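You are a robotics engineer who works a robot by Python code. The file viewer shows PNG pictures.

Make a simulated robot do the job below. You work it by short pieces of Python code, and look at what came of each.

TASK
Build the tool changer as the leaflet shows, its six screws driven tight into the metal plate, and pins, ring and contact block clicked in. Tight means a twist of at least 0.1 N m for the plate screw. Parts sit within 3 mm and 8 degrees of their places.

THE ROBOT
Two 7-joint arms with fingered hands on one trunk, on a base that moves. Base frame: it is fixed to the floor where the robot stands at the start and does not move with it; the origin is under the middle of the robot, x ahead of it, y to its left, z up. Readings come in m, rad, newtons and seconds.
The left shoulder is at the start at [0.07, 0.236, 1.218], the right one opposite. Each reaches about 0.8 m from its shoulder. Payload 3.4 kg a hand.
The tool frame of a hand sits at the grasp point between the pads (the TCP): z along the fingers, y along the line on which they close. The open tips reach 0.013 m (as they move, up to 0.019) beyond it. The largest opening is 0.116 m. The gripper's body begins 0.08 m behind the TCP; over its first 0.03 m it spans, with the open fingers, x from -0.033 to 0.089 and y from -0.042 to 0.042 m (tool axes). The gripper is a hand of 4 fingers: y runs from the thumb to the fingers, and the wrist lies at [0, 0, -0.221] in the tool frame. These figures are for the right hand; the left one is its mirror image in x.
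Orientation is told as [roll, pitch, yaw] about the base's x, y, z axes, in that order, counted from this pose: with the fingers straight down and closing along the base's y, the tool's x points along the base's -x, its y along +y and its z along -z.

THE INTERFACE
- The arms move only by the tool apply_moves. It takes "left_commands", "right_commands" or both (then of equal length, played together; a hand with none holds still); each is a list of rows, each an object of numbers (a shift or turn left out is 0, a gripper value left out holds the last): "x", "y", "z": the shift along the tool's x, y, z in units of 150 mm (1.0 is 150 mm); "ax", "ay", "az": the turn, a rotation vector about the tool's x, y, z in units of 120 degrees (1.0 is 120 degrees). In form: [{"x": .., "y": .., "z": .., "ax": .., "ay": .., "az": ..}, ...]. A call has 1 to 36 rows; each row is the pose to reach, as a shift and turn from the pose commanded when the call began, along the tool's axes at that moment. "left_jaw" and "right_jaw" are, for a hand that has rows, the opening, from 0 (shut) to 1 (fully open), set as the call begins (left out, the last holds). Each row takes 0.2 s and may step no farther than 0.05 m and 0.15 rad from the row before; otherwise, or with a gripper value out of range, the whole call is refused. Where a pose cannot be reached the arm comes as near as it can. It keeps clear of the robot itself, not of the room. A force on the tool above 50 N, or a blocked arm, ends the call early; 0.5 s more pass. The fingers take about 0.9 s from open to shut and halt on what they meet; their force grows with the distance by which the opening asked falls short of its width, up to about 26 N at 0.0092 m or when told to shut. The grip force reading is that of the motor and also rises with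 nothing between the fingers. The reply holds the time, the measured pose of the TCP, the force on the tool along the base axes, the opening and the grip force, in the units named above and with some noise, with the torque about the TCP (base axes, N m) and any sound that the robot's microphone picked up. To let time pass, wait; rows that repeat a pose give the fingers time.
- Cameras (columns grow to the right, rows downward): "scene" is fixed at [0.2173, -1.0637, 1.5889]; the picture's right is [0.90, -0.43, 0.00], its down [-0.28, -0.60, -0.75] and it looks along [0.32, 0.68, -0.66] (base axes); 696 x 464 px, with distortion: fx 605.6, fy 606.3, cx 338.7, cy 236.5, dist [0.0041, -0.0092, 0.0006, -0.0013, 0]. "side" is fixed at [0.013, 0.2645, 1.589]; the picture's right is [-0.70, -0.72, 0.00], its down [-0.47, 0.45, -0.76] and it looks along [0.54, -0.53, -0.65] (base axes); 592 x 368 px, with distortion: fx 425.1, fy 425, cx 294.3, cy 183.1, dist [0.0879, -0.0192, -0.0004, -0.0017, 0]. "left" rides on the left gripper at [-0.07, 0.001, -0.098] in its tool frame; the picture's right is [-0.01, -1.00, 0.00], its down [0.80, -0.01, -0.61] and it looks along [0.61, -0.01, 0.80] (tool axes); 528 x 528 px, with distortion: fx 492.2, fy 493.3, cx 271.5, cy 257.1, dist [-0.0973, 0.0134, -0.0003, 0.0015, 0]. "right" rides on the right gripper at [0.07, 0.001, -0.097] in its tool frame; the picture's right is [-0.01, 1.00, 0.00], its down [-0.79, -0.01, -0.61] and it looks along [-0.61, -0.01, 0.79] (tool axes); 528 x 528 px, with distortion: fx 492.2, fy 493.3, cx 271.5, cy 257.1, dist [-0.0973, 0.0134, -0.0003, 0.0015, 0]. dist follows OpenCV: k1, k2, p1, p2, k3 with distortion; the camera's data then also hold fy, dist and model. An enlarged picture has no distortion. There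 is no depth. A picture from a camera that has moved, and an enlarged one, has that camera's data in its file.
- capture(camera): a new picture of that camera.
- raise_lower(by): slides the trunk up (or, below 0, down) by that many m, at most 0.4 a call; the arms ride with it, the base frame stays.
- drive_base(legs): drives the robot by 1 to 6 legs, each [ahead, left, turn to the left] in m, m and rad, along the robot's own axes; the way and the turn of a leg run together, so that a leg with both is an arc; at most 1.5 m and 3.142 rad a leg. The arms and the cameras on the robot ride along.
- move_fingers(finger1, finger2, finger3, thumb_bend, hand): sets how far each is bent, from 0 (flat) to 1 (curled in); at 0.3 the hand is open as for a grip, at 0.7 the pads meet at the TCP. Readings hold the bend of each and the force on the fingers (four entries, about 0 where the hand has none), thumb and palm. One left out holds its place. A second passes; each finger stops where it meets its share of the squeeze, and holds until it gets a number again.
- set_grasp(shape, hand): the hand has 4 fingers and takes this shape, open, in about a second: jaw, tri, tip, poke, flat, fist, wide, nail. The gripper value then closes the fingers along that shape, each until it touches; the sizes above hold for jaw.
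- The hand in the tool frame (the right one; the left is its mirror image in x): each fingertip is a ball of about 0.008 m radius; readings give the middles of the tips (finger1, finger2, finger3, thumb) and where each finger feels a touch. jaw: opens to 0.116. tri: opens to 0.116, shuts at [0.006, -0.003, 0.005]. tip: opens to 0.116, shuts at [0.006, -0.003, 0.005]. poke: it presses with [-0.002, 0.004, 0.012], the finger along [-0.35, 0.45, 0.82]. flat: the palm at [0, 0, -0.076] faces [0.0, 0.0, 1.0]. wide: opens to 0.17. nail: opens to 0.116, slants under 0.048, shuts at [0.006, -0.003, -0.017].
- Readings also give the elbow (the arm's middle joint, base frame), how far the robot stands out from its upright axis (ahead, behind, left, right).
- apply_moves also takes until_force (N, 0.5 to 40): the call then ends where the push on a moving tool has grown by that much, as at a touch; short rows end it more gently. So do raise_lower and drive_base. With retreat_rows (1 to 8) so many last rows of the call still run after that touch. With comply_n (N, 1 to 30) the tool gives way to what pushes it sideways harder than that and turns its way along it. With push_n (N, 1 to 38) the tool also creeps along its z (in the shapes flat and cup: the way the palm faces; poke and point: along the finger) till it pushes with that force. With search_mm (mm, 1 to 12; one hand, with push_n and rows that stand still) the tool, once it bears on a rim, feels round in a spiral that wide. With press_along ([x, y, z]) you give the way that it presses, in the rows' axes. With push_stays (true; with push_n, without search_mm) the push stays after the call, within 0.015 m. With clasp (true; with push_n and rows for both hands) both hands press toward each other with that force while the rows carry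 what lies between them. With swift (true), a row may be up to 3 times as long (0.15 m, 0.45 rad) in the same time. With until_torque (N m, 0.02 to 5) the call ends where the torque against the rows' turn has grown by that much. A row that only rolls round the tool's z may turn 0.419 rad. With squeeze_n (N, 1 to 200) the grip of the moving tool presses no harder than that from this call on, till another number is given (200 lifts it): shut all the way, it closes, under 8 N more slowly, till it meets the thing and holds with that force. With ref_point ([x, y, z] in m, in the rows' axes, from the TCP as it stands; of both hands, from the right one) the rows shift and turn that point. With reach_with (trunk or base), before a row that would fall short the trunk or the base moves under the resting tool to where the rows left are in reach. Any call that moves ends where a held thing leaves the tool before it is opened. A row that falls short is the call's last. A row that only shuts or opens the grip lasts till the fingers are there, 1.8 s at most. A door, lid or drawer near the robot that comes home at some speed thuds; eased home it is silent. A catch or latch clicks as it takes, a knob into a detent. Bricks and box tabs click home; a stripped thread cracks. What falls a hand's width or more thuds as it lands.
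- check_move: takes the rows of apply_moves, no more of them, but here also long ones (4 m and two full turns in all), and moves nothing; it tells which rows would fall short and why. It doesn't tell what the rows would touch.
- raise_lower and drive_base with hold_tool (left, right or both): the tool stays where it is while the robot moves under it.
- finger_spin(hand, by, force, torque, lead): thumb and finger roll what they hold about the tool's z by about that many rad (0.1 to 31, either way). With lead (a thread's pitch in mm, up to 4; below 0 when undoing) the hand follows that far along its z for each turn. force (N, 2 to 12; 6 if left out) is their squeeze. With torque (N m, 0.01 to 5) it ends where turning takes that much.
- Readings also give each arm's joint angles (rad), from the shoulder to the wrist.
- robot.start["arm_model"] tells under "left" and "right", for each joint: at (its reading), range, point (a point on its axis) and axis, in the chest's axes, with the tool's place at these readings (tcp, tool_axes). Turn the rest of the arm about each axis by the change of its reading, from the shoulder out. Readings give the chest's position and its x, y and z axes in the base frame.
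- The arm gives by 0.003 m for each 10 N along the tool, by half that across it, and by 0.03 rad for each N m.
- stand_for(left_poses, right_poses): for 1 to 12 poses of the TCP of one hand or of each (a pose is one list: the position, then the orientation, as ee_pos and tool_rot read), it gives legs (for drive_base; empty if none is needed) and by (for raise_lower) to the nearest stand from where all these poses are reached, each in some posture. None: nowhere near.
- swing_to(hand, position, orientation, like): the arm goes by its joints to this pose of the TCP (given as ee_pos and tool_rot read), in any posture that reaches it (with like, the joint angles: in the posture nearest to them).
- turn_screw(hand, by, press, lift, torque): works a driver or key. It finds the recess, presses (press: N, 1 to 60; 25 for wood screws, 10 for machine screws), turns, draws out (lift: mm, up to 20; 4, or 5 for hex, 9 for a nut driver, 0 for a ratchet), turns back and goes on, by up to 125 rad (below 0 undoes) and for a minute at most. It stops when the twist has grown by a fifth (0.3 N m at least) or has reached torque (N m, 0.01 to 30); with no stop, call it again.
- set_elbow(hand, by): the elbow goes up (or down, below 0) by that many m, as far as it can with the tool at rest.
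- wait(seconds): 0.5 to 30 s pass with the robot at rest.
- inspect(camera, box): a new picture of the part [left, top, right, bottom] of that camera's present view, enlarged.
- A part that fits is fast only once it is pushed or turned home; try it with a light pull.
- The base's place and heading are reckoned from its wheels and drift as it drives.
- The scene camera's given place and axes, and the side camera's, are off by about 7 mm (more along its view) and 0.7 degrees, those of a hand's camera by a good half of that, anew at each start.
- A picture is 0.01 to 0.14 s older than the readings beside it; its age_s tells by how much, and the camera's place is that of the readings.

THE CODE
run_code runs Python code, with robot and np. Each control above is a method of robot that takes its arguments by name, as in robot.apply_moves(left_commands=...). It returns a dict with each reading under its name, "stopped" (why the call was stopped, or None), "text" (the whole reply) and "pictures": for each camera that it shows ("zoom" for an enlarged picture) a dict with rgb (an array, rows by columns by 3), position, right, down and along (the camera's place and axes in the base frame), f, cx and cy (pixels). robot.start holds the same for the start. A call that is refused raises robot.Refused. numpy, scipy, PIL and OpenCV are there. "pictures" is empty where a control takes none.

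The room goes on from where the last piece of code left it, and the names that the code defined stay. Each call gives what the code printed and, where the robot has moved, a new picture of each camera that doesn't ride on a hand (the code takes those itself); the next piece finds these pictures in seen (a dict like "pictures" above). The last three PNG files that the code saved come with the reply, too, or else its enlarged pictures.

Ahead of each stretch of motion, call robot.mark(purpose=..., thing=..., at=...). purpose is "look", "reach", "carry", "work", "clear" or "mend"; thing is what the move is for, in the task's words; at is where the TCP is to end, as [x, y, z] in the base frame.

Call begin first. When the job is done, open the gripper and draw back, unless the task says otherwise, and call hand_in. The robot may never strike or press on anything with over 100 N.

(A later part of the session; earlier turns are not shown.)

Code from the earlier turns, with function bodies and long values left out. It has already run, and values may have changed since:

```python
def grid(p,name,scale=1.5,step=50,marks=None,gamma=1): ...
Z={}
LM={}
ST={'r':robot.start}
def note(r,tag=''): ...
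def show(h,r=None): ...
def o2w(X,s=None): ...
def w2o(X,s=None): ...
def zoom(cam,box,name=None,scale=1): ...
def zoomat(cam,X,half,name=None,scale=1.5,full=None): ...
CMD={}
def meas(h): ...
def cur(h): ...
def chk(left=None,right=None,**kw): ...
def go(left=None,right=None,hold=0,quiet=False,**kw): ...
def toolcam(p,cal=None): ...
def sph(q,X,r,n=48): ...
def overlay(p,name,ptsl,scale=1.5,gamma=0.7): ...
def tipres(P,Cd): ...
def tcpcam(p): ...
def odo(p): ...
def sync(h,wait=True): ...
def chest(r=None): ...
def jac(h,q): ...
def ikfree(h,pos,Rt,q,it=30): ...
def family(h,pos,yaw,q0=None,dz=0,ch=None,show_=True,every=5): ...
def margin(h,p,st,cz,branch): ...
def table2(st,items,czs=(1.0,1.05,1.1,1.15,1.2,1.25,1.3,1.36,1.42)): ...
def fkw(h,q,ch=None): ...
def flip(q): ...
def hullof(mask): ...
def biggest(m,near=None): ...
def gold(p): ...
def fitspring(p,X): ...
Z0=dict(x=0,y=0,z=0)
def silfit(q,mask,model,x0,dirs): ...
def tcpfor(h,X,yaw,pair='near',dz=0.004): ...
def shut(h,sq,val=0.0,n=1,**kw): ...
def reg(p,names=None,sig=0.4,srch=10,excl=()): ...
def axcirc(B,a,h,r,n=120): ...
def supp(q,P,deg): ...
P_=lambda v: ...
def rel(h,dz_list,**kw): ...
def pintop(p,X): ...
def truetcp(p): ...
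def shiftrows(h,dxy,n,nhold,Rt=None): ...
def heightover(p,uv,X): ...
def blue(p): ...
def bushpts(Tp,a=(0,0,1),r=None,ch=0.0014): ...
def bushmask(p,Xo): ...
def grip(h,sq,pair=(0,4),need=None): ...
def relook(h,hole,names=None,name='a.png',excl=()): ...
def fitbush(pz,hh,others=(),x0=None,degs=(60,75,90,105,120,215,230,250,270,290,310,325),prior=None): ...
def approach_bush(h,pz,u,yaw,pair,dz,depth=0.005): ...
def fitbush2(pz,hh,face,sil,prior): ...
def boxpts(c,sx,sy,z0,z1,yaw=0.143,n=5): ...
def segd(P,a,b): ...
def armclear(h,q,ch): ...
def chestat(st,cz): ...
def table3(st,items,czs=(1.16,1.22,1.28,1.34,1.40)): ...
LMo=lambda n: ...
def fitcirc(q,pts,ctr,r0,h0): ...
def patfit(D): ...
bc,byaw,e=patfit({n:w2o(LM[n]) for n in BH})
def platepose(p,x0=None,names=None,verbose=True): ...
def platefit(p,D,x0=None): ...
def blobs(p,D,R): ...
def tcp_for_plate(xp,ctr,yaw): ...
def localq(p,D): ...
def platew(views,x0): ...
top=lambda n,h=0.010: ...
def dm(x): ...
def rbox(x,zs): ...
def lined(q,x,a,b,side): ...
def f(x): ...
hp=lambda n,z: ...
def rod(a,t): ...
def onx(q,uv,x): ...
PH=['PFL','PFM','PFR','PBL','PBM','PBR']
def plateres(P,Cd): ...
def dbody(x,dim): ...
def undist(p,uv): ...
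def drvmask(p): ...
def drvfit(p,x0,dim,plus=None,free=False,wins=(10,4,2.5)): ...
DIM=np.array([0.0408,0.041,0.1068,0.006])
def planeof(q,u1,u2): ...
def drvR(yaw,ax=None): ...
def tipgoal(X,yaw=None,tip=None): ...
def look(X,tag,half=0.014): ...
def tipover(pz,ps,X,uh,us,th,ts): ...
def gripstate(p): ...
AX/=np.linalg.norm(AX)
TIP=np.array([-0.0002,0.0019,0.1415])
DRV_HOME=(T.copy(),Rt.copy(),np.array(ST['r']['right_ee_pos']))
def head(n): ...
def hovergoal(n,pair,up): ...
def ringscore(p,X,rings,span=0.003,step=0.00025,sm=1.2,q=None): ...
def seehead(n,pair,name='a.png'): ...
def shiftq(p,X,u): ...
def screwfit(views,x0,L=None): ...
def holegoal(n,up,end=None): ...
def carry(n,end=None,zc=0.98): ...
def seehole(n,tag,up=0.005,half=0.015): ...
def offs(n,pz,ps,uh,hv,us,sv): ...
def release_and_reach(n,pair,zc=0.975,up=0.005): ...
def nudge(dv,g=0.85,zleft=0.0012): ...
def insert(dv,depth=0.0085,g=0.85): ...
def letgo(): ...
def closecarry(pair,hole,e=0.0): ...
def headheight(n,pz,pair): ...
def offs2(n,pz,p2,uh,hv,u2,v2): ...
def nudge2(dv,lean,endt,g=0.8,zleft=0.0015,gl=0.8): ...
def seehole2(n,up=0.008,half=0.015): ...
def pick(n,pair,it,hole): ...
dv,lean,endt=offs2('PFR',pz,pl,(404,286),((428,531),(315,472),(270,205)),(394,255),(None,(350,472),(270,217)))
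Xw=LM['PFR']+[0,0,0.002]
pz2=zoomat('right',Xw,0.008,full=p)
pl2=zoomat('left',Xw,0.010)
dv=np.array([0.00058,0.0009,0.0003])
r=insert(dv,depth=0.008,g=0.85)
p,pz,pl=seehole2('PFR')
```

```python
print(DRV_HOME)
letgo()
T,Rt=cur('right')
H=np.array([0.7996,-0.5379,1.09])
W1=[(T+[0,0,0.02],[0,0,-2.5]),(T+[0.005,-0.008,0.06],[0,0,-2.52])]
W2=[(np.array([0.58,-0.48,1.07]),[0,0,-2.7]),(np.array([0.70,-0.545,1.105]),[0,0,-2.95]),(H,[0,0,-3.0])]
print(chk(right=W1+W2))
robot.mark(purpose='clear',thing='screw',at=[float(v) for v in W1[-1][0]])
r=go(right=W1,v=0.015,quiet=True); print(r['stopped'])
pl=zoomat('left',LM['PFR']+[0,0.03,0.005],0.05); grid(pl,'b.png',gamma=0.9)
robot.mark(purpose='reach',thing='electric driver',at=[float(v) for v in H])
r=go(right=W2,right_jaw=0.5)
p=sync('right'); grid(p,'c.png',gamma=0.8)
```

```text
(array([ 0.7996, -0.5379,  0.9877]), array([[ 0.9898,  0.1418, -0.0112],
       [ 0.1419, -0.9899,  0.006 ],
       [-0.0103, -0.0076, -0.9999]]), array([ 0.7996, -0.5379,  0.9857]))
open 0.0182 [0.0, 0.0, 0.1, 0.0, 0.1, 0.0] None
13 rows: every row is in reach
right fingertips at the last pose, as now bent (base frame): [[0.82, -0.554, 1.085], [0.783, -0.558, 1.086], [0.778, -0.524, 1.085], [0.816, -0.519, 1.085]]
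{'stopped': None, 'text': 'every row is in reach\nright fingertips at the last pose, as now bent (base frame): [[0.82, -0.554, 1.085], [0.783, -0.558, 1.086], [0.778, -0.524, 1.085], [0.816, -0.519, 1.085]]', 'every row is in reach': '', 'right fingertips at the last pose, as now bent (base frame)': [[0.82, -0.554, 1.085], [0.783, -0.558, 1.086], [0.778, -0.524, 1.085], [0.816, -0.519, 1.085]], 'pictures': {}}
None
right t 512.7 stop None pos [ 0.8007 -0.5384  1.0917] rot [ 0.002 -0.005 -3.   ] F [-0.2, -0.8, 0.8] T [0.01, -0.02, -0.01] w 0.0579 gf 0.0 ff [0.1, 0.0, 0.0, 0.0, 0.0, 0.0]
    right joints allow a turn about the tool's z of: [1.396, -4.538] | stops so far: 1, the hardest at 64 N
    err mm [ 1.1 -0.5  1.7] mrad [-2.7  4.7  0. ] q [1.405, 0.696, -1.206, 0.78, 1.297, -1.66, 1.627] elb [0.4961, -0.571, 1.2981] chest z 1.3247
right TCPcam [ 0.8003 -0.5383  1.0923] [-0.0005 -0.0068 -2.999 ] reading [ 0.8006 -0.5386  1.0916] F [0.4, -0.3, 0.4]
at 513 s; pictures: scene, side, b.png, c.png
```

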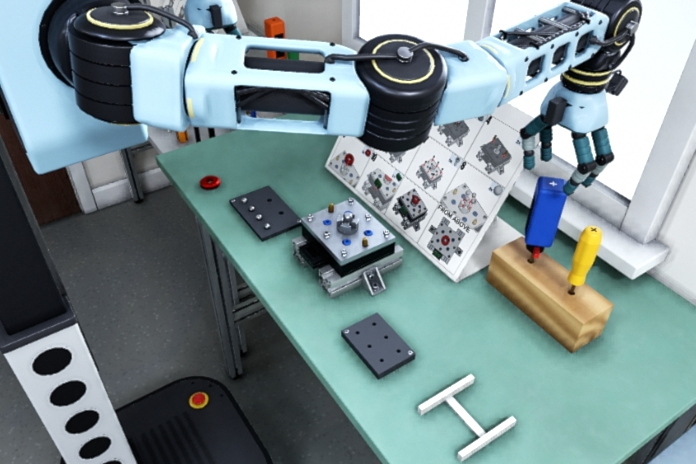

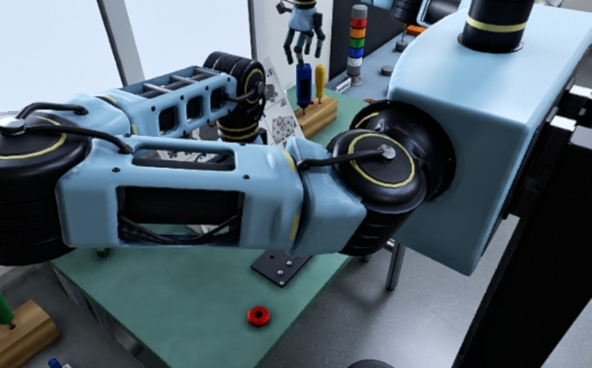

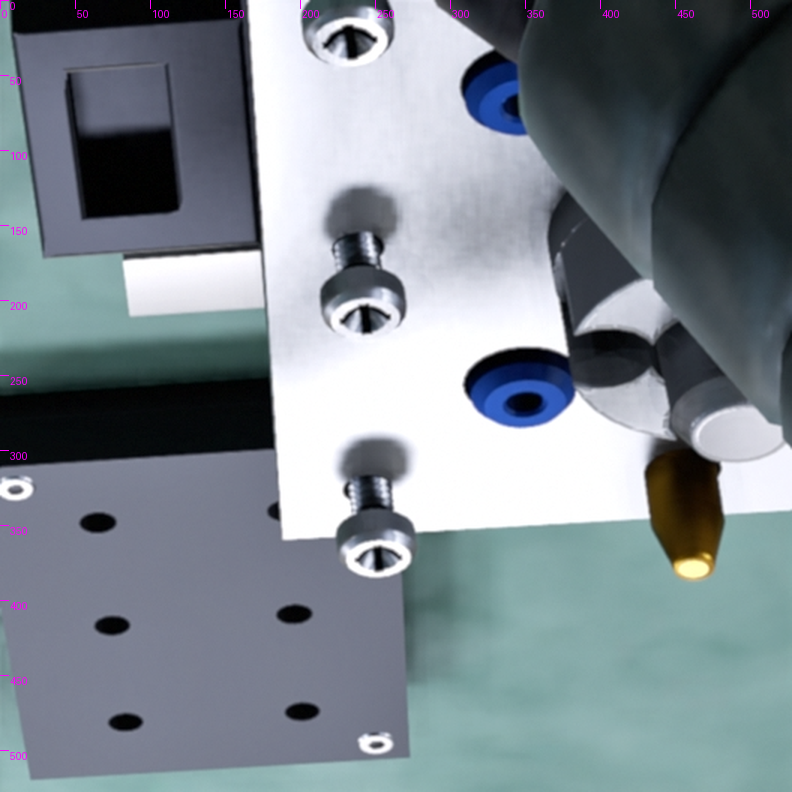

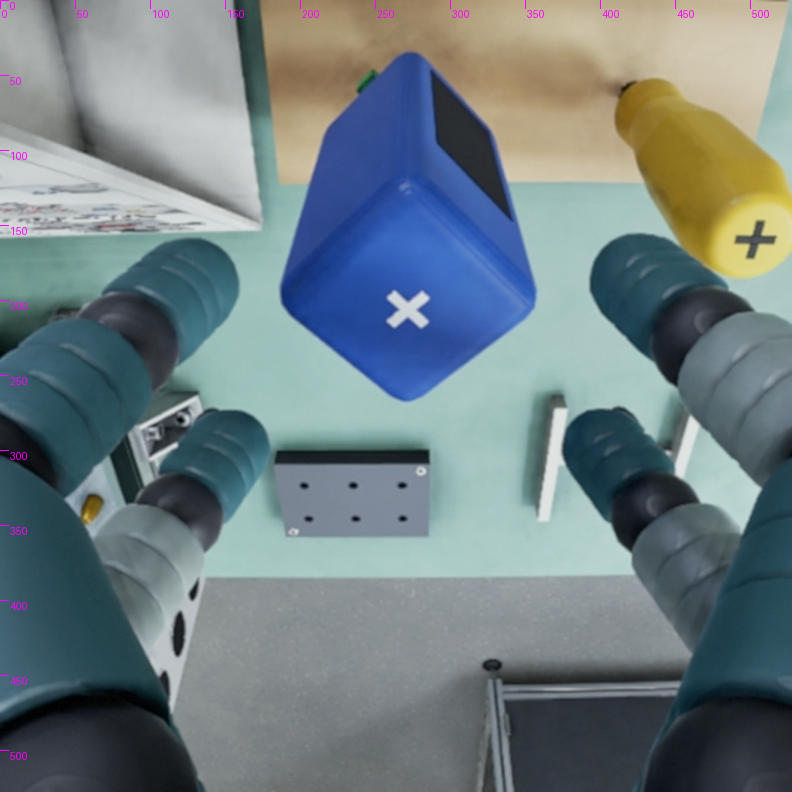

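```python
x=drvfit(p,[0,0,0.026,0,0,-np.pi/4],DIM,plus=(407,309))
ps=zoomat('scene',o2w(bc)+[0,0,0.015],0.085); grid(ps,'a.png',gamma=0.9); Z['sc_screws']=ps
pd=zoomat('scene',o2w(np.array([0.798,-0.538,0.96])),0.04); grid(pd,'b.png',gamma=0.9)
pe=zoomat('side',o2w(np.array([0.798,-0.538,0.98])),0.07); grid(pe,'c.png',gamma=0.9)
```

```text
top [ 1.4 -0.8 25. ] mrad [  -2.2   -1.7 -761.8] [ 40.8  41.  106.8   6. ] at tips [ 1.4 -0.9  5. ] res 0.43 178
at 513 s; pictures: a.png, b.png, c.png
```

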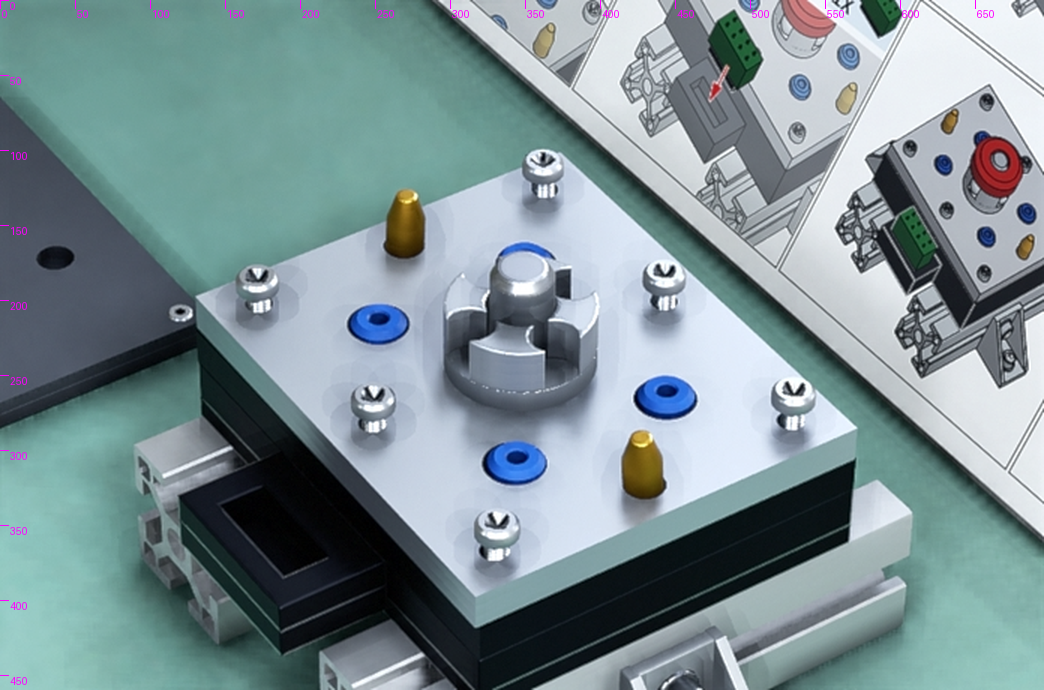

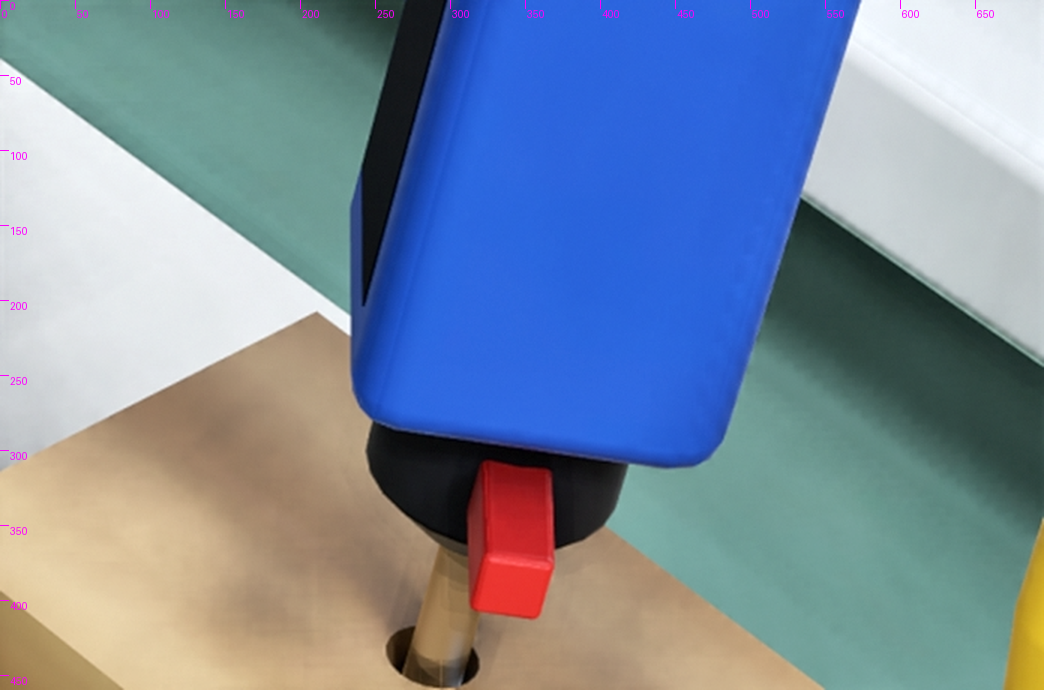

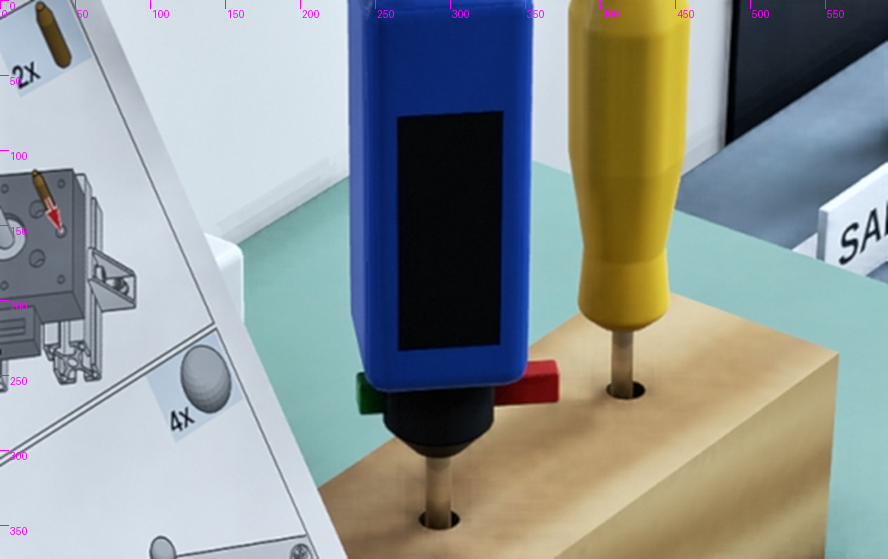

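```python
G=np.array([0.8003,-0.5376,0.9857])
robot.mark(purpose='reach',thing='electric driver',at=[float(v) for v in G])
r=go(right=[(G+[0,0,0.022],[0,0,-2.99])],v=0.015,until_force=5)
p=sync('right'); x=drvfit(p,[0,0,-0.058,0,0,-np.pi/4],DIM)
```

```text
right t 517.1 stop None pos [ 0.7995 -0.5373  1.005 ] rot [ 0.004  0.    -2.993] F [0.7, -0.8, -0.1] T [0.0, 0.01, 0.04] w 0.0579 gf 0.1 ff [0.0, 0.1, 0.0, 0.0, 0.1, 0.0]
    right joints allow a turn about the tool's z of: [1.396, -4.538] | stops so far: 1, the hardest at 64 N
    err mm [-0.8  0.3 -2.7] mrad [-4.  -0.6 -3. ] q [1.29, 0.658, -1.285, 0.702, 1.337, -1.47, 1.593] elb [0.4947, -0.5616, 1.2659] chest z 1.3236
right TCPcam [ 0.8004 -0.5376  1.0058] [ 0.0044 -0.001  -2.9901] reading [ 0.7995 -0.5372  1.0048] F [0.5, 0.8, -0.3]
top [  1.3   0.5 -60.5] mrad [   5.1   -7.3 -753.7] [ 40.8  41.  106.8   6. ] at tips [0.7 0.3 5. ] res 0.57 258
at 518 s; pictures: scene, side, a.png
```

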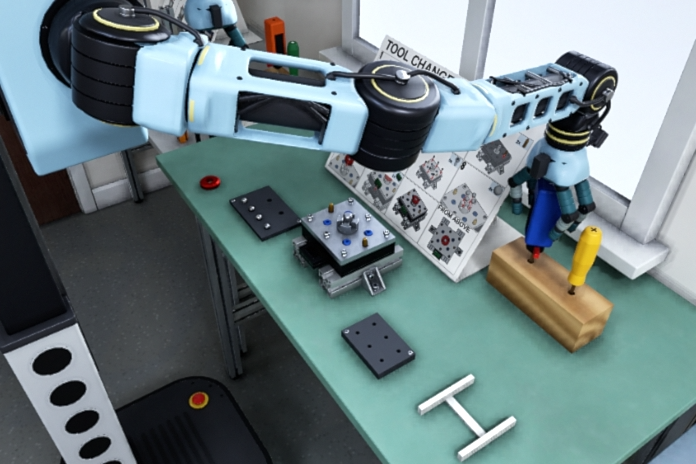

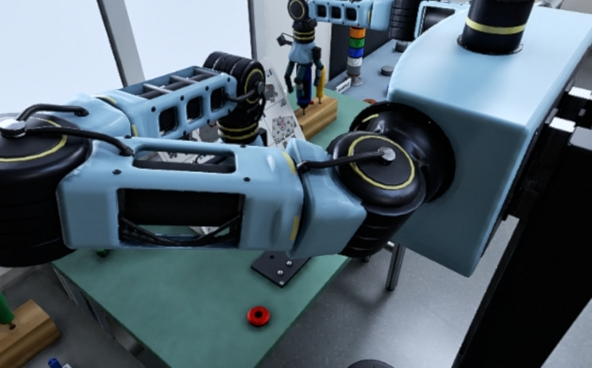

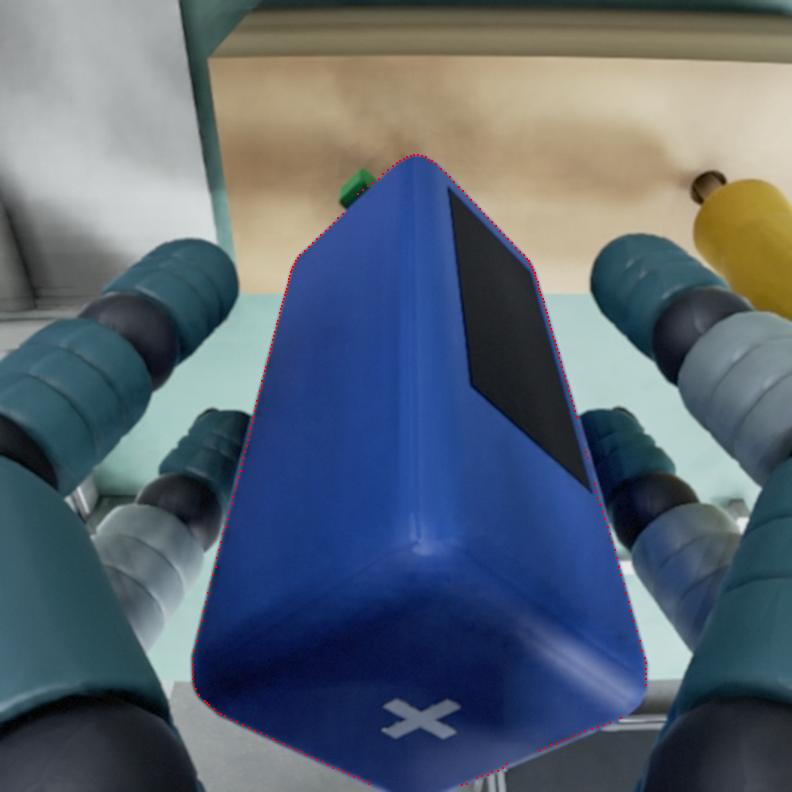

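```python
G=np.array([0.8008,-0.5378,0.9857])
r=go(right=[(G,[0,0,-3.02])],v=0.005,until_force=2.5)
p=sync('right')
robot.mark(purpose='work',thing='electric driver',at=[float(v) for v in G])
r=note(robot.apply_moves(right_commands=[Z0]*3,right_jaw=0.0,squeeze_n=200)); show('right')
p=sync('right'); x=drvfit(p,[0,0,-0.080,0,0,-np.pi/4],DIM); print(ST['r']['right_finger forces'],ST['r']['right_force'])
```

```text
right t 519.4 stop None pos [ 0.7997 -0.5391  0.9851] rot [-0.002  0.    -3.02 ] F [-0.4, 0.6, 2.6] T [0.03, 0.07, -0.01] w 0.0579 gf 0.1 ff [0.1, 0.0, 0.0, 0.1, 0.0, 1.6]
    right joints allow a turn about the tool's z of: [1.396, -4.538] | stops so far: 1, the hardest at 64 N
    err mm [-1.1 -1.3 -0.6] mrad [2.  0.2 0. ] q [1.26, 0.627, -1.274, 0.635, 1.337, -1.429, 1.585] elb [0.4938, -0.5519, 1.2616] chest z 1.3236
right TCPcam [ 0.8002 -0.5389  0.9859] [-0.0042  0.0009 -3.0165] reading [ 0.7995 -0.5391  0.9849] F [-0.2, 0.1, 1.3]
right t 521.9 stop None pos [ 0.7984 -0.5387  0.9856] rot [-0.006 -0.002 -3.017] F [-0.7, 1.1, 0.0] T [0.12, 0.05, -0.02] w 0.0237 gf 26.2 ff [23.9, 22.1, 23.2, 0.0, 21.0, 7.2]
    right joints allow a turn about the tool's z of: [1.396, -4.538] | stops so far: 1, the hardest at 64 N
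right TCPcam [ 0.7993 -0.5371  0.9855] [-0.0073 -0.002  -3.0174] reading [ 0.7984 -0.5387  0.9856] F [-1.5, 1.3, 0.8]
top [ -8.9  -4.5 -74.7] mrad [ -71.7   61.9 -776.2] [ 40.8  41.  106.8   6. ] at tips [-2.3 -1.1  4.7] res 0.62 81
[23.7, 22.3, 23.7, 0.1, 21.5, 7.2] [-1.5, 1.3, 0.8]
at 522 s; pictures: scene, side, a.png
```

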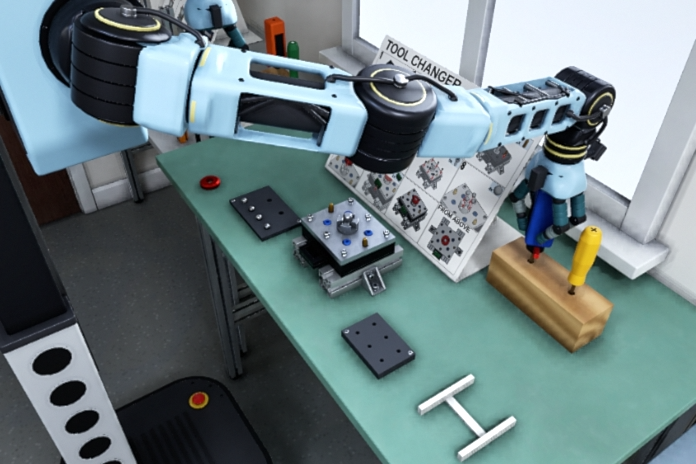

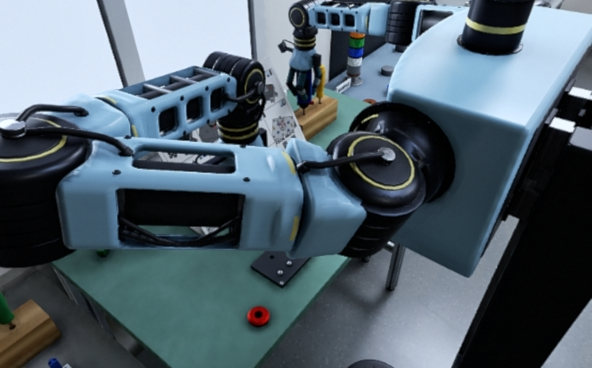

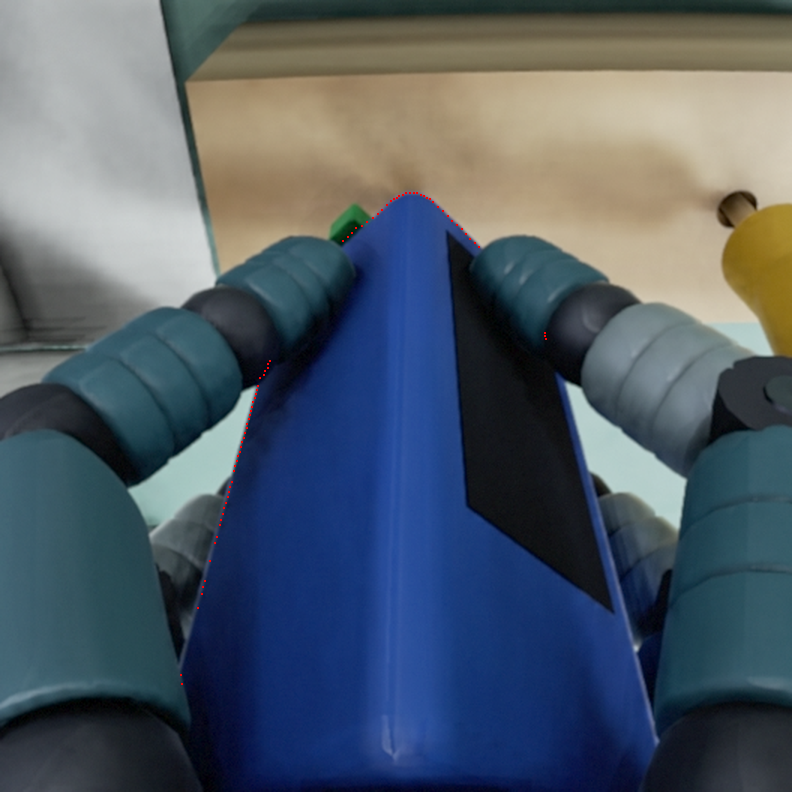

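```python
DRV_HOME2=(np.array(ST['r']['right_ee_pos']),np.array(ST['r']['right_tool_rot']),CMD['right'],ST['r']['chest position'][2])
robot.mark(purpose='carry',thing='electric driver',at=[0.799,-0.538,1.07])
r=note(robot.raise_lower(by=0.084)); CMD['right']=None; CMD['left']=None; show('right')
p=sync('right'); print(ST['r']['right_finger forces'],ST['r']['chest position'])
T,Rt=CMD['right']; tip=T+Rt@TIP; print(tip,AX,TIP)
ps=zoomat('scene',o2w(tip+[0,0,0.05]),0.075); grid(ps,'a.png',gamma=0.9)
pe=zoomat('side',o2w(tip+[0,0,0.05]),0.075); grid(pe,'b.png',gamma=0.9); grid(p,'c.png')
```

```text
right t 524.3 stop None pos [ 0.8008 -0.5402  1.0691] rot [-0.004  0.    -3.018] F [-0.5, 0.2, -3.2] T [0.02, 0.0, -0.04] w 0.0235 gf 26.0 ff [25.2, 23.4, 23.8, 0.0, 22.0, 6.1]
    stops so far: 1, the hardest at 64 N
right TCPcam [ 0.803  -0.539   1.0686] [-0.0049  0.0002 -3.017 ] reading [ 0.8006 -0.5403  1.0696] F [-0.6, -0.2, -3.5]
[25.2, 23.2, 23.8, 0.0, 22.1, 6.1] [0.1479, -0.2287, 1.4073]
[ 0.8029 -0.5402  0.9271] [0.0036 0.008  1.    ] [-0.0002  0.0019  0.1415]
at 525 s; pictures: scene, side, a.png, b.png, c.png
```

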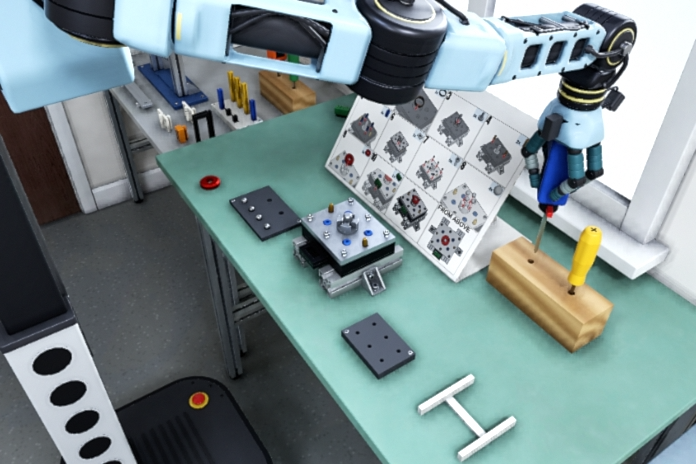

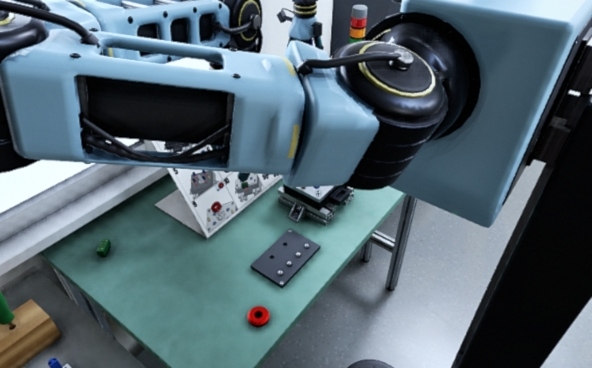

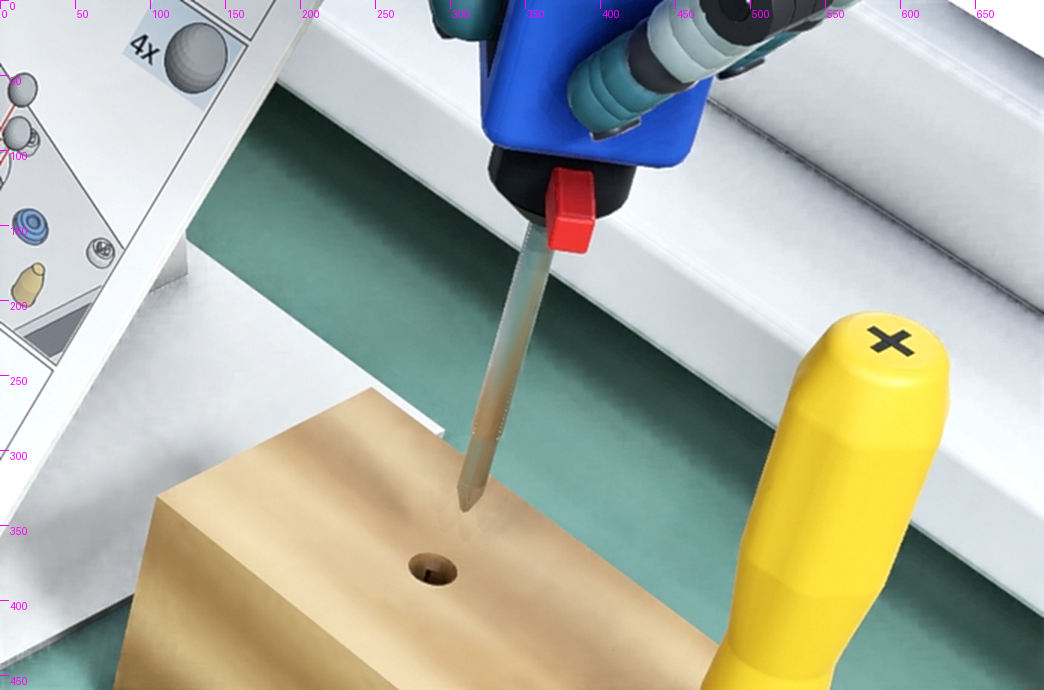

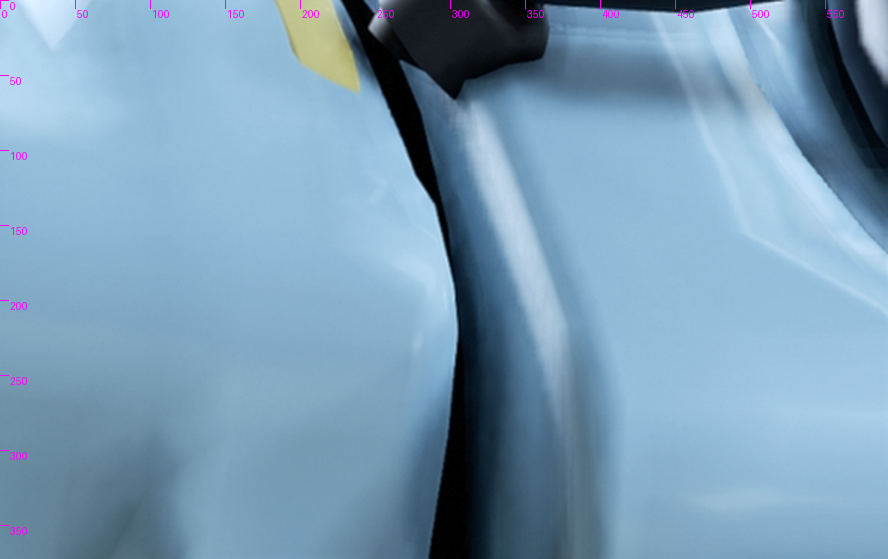

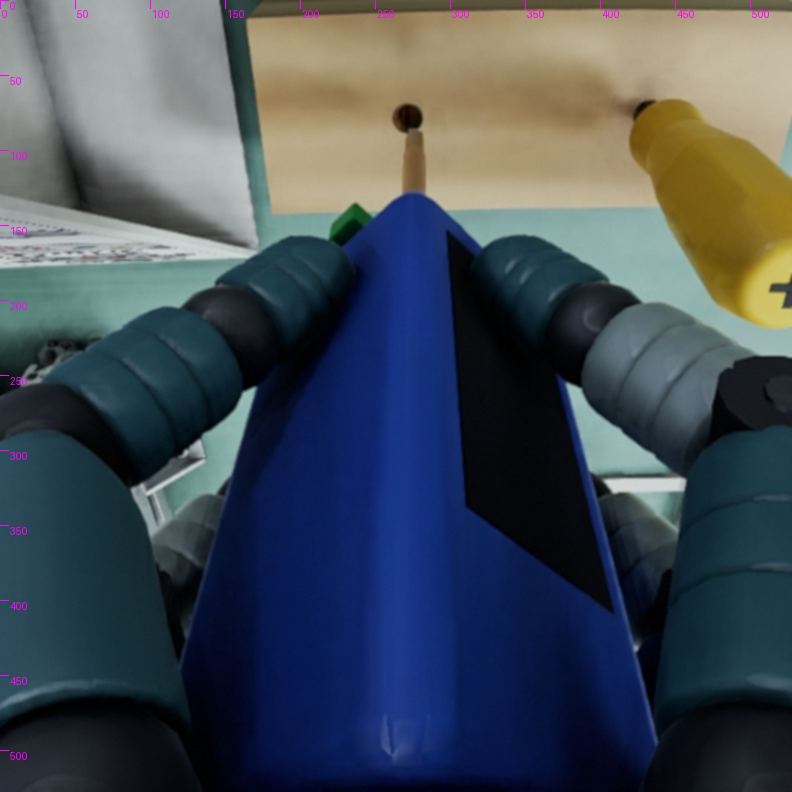

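```python
print([k for k in LM])
z1=zoom('scene',[400,150,500,230]) ; grid(z1,'c.png',gamma=1.0)
T,Rt=CMD['right']; tip=T+Rt@TIP
p,pz,ps=look(tip-[0,0,0.008],'stand2',half=0.016)
```

```text
['bBL', 'bBR', 'bFL', 'bFR', 'ball1', 'ball2', 'ball3', 'ball4', 'eHole', 'eTop', 'hBL', 'hBM', 'hBR', 'hFL', 'hFM', 'hFR', 'mbBL', 'mbFL', 'mbFR', 'mpL', 'mpR', 'msBL', 'msBM', 'msBR', 'msFL', 'msFM', 'pL', 'pR', 'pin2', 'qBR', 'qFL', 'qcFL', 'qcFR', 'ring', 'sBL', 'sBM', 'sBR', 'sFL', 'sFM', 'sFR', 'spring', 'tBR', 'tFL', 'tbFL', 'tbFR', 'tcBL', 'tcBR', 'tcFL', 'tcFR', 'u1', 'u2', 'wBRt', 'wFLb', 'wFLt', 'wFRb', 'wFRt', 'yHole', 'yTop', 'pisTop', 'u3', 'g1', 'g2', 'g3', 'g4', 'pin1', 'c', 'pinLtop', 'rodTop', 'pinRtop', 'k1', 'k2', 'k3', 'k4', 'PFL', 'PFM', 'PFR', 'PBL', 'PBM', 'PBR']
right TCPcam [ 0.803  -0.5389  1.0687] [-0.0049  0.0002 -3.0169] reading [ 0.8006 -0.5402  1.0696] F [-0.1, 0.1, -3.6]
grip [ 16.5  18.3 -18.  -17. ] [25.2, 23.2, 23.7, 0.0, 22.1, 6.0]
at 525 s; pictures: scene, side, c.png, a.png, b.png
```

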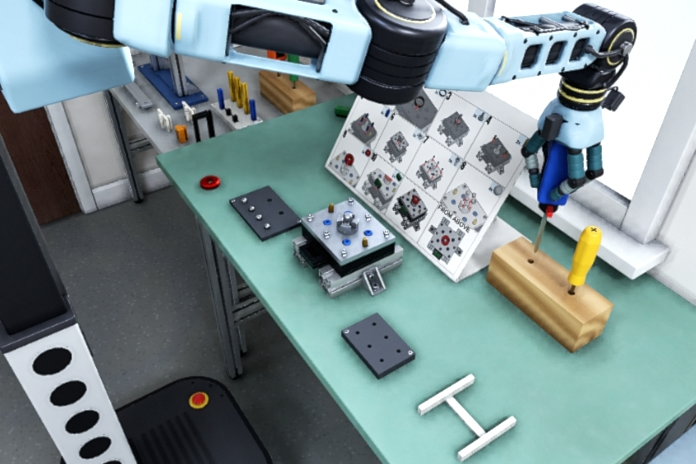

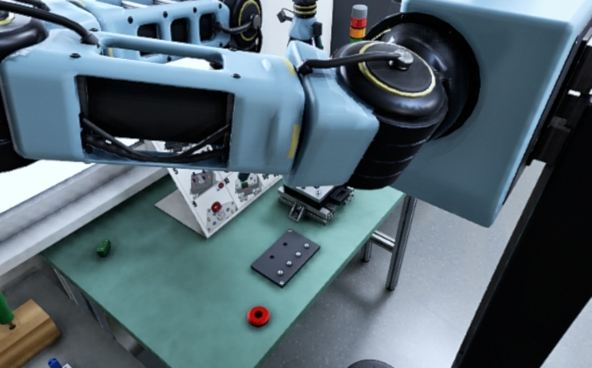

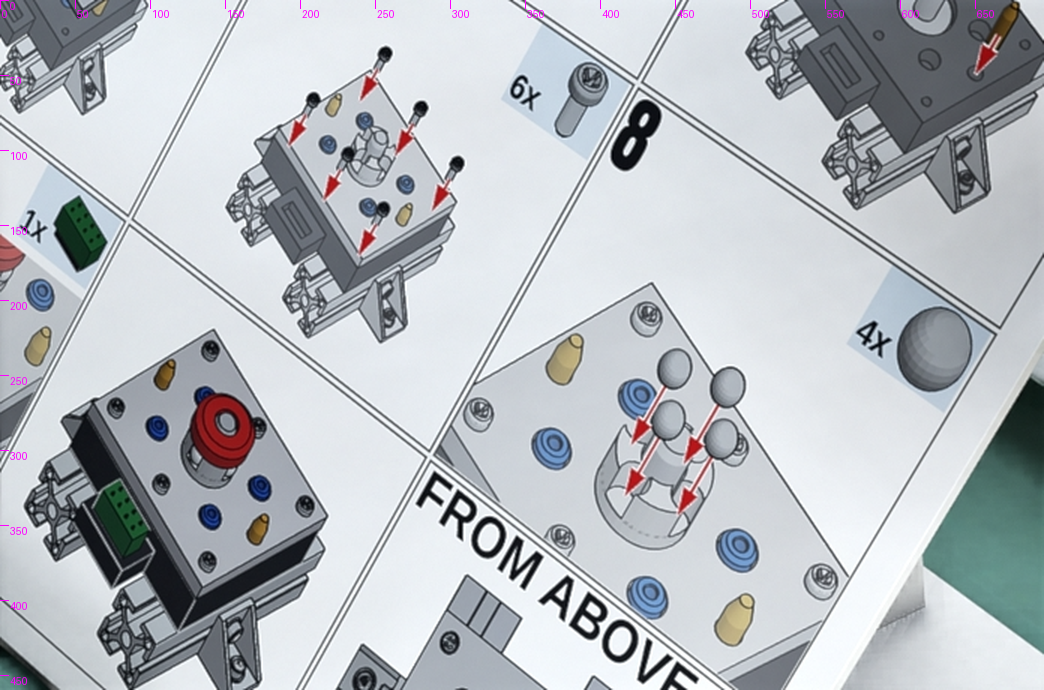

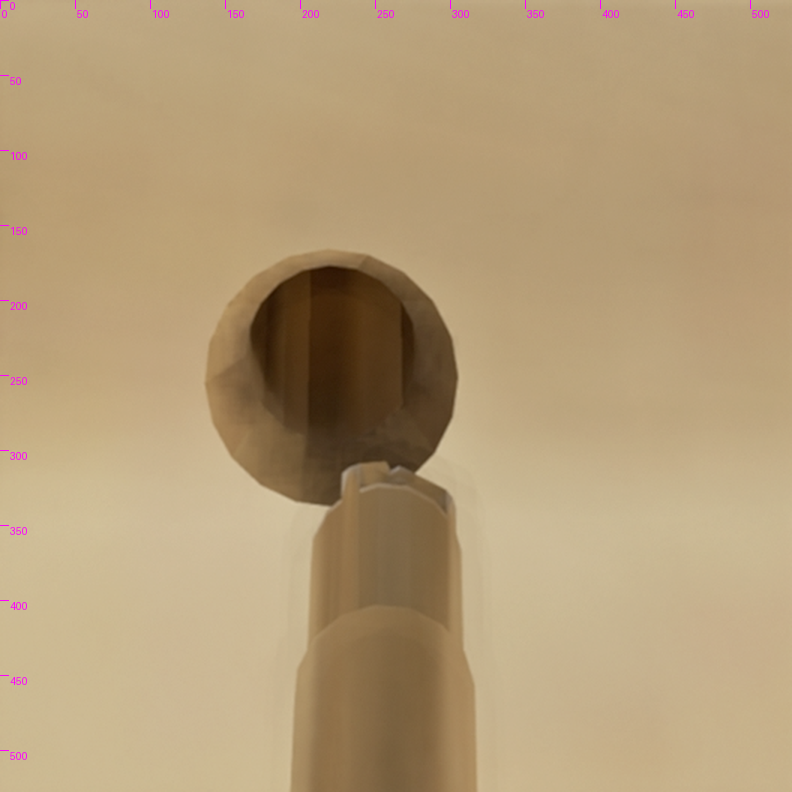

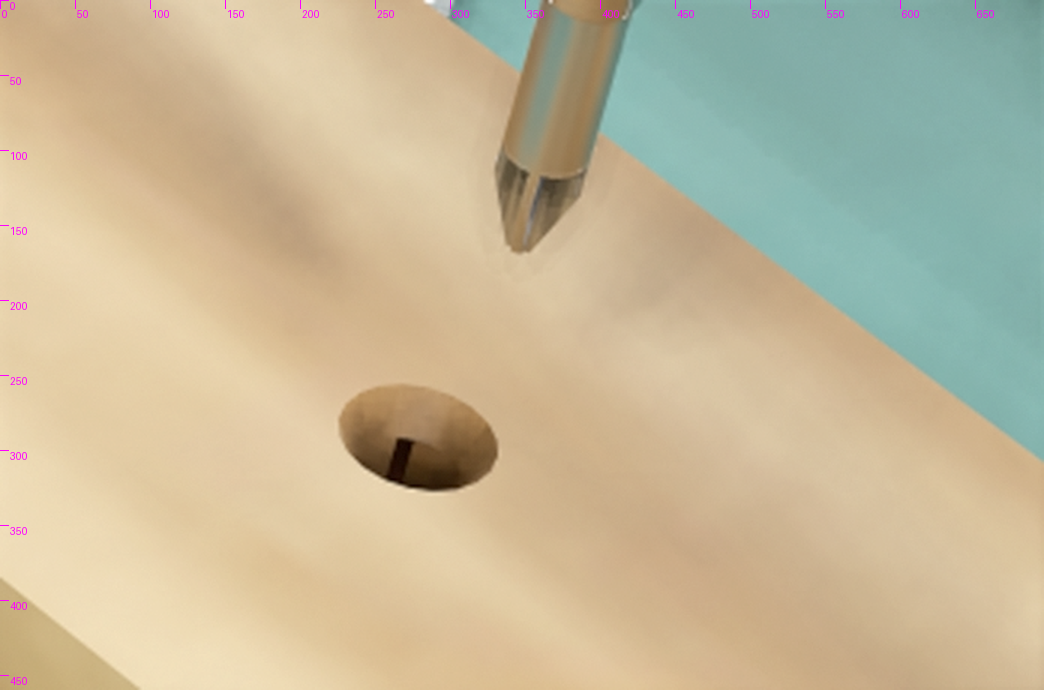

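```python
d,it=tipover(pz,ps,w2o(LM['eHole']),(331,378),(418,437),(389,513),(520,250))
print(w2o(LM['eHole']))
for n in PH: print(n,np.round(w2o(LM[n]),4))
```

```text
tip-target mm [ 1.23 -2.6  19.87] [0.32, 0.32] cam shifts [-0.1  2.8] [-0. -0.] tip in tool [ -1.7   1.9 140.4]
[ 0.798  -0.5379  0.9101]
PFL [ 0.5086 -0.2933  0.9178]
PFM [ 0.5156 -0.3468  0.9178]
PFR [ 0.5227 -0.4004  0.9178]
PBL [ 0.5939 -0.2821  0.9179]
PBM [ 0.601  -0.3357  0.9178]
PBR [ 0.608  -0.3893  0.9178]
at 525 s; pictures: none, as the robot has not moved
```

```python
TIP=np.array([-0.001,0.0019,0.141]); AX=np.array([0.0,0.012,1.0]); AX/=np.linalg.norm(AX); YS=-2.35
HD={n:w2o(LM[n])+[0,0,0.010] for n in PH}
W=[tipgoal([0.76,-0.548,0.955],-2.95),tipgoal([0.68,-0.54,0.965],-2.7),tipgoal([0.62,-0.46,0.965],-2.45),tipgoal(HD['PBR']+[0,-0.005,0.025]),tipgoal(HD['PBR']+[0,0,0.008])]
r=chk(right=W)
for n in PH:
    r=chk(right=W[:3]+[tipgoal(HD[n]+[0,0,0.03]),tipgoal(HD[n]-[0,0,0.012])])
```

```text
10 rows: every row is in reach
right fingertips at the last pose, as now bent (base frame): [[0.632, -0.386, 1.072], [0.605, -0.413, 1.072], [0.58, -0.388, 1.072], [0.608, -0.362, 1.073]]
14 rows: every row is in reach
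right fingertips at the last pose, as now bent (base frame): [[0.533, -0.289, 1.052], [0.507, -0.317, 1.052], [0.481, -0.291, 1.052], [0.509, -0.265, 1.053]]
13 rows: every row is in reach
right fingertips at the last pose, as now bent (base frame): [[0.54, -0.343, 1.052], [0.513, -0.37, 1.052], [0.488, -0.345, 1.052], [0.516, -0.319, 1.053]]
12 rows: every row is in reach
right fingertips at the last pose, as now bent (base frame): [[0.546, -0.397, 1.052], [0.52, -0.424, 1.052], [0.495, -0.399, 1.052], [0.522, -0.373, 1.053]]
14 rows: every row is in reach
right fingertips at the last pose, as now bent (base frame): [[0.618, -0.279, 1.052], [0.592, -0.306, 1.052], [0.567, -0.281, 1.052], [0.594, -0.255, 1.053]]
12 rows: every row is in reach
right fingertips at the last pose, as now bent (base frame): [[0.625, -0.332, 1.052], [0.599, -0.36, 1.052], [0.573, -0.334, 1.052], [0.601, -0.308, 1.053]]
11 rows: every row is in reach
right fingertips at the last pose, as now bent (base frame): [[0.632, -0.386, 1.052], [0.606, -0.413, 1.052], [0.58, -0.388, 1.052], [0.608, -0.362, 1.053]]
at 525 s; pictures: scene, side
```

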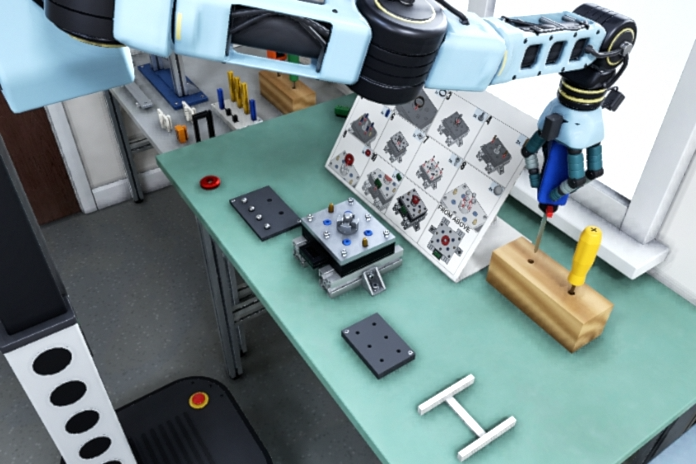

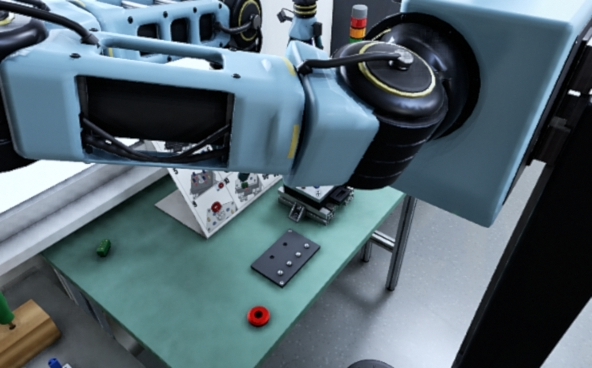

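```python
robot.mark(purpose='carry',thing='electric driver',at=[float(v) for v in W[-1][0]])
r=go(right=W,v=0.03)
p,pz,ps=look(HD['PBR']+[0,0,0.002],'PBR0',half=0.014)
pl=zoomat('left',o2w(HD['PBR'])+[0,0,0.002],0.02); grid(pl,'c.png',gamma=0.9)
```

```text
right t 529.3 stop None pos [ 0.6075 -0.389   1.0772] rot [-0.01   0.    -2.358] F [-0.4, -0.6, -2.8] T [-0.03, 0.02, 0.03] w 0.0224 gf 26.0 ff [28.1, 27.1, 27.7, 0.1, 25.6, 4.7]
    right joints allow a turn about the tool's z of: [1.222, -4.887] | stops so far: 1, the hardest at 64 N
    err mm [-1.  -0.6  0.4] mrad [-1.4 -1.4 -8. ] q [1.056, 0.991, -1.309, 1.922, 1.26, -1.499, 1.841] elb [0.433, -0.6377, 1.3262] chest z 1.4086
right TCPcam [ 0.6081 -0.3891  1.0772] [-0.0098 -0.0036 -2.3572] reading [ 0.6074 -0.389   1.0773] F [-0.2, 0.0, -3.2]
grip [ 16.5  16.9 -18.  -17. ] [28.2, 27.1, 27.8, 0.0, 25.6, 4.7]
at 530 s; pictures: scene, side, a.png, b.png, c.png
```

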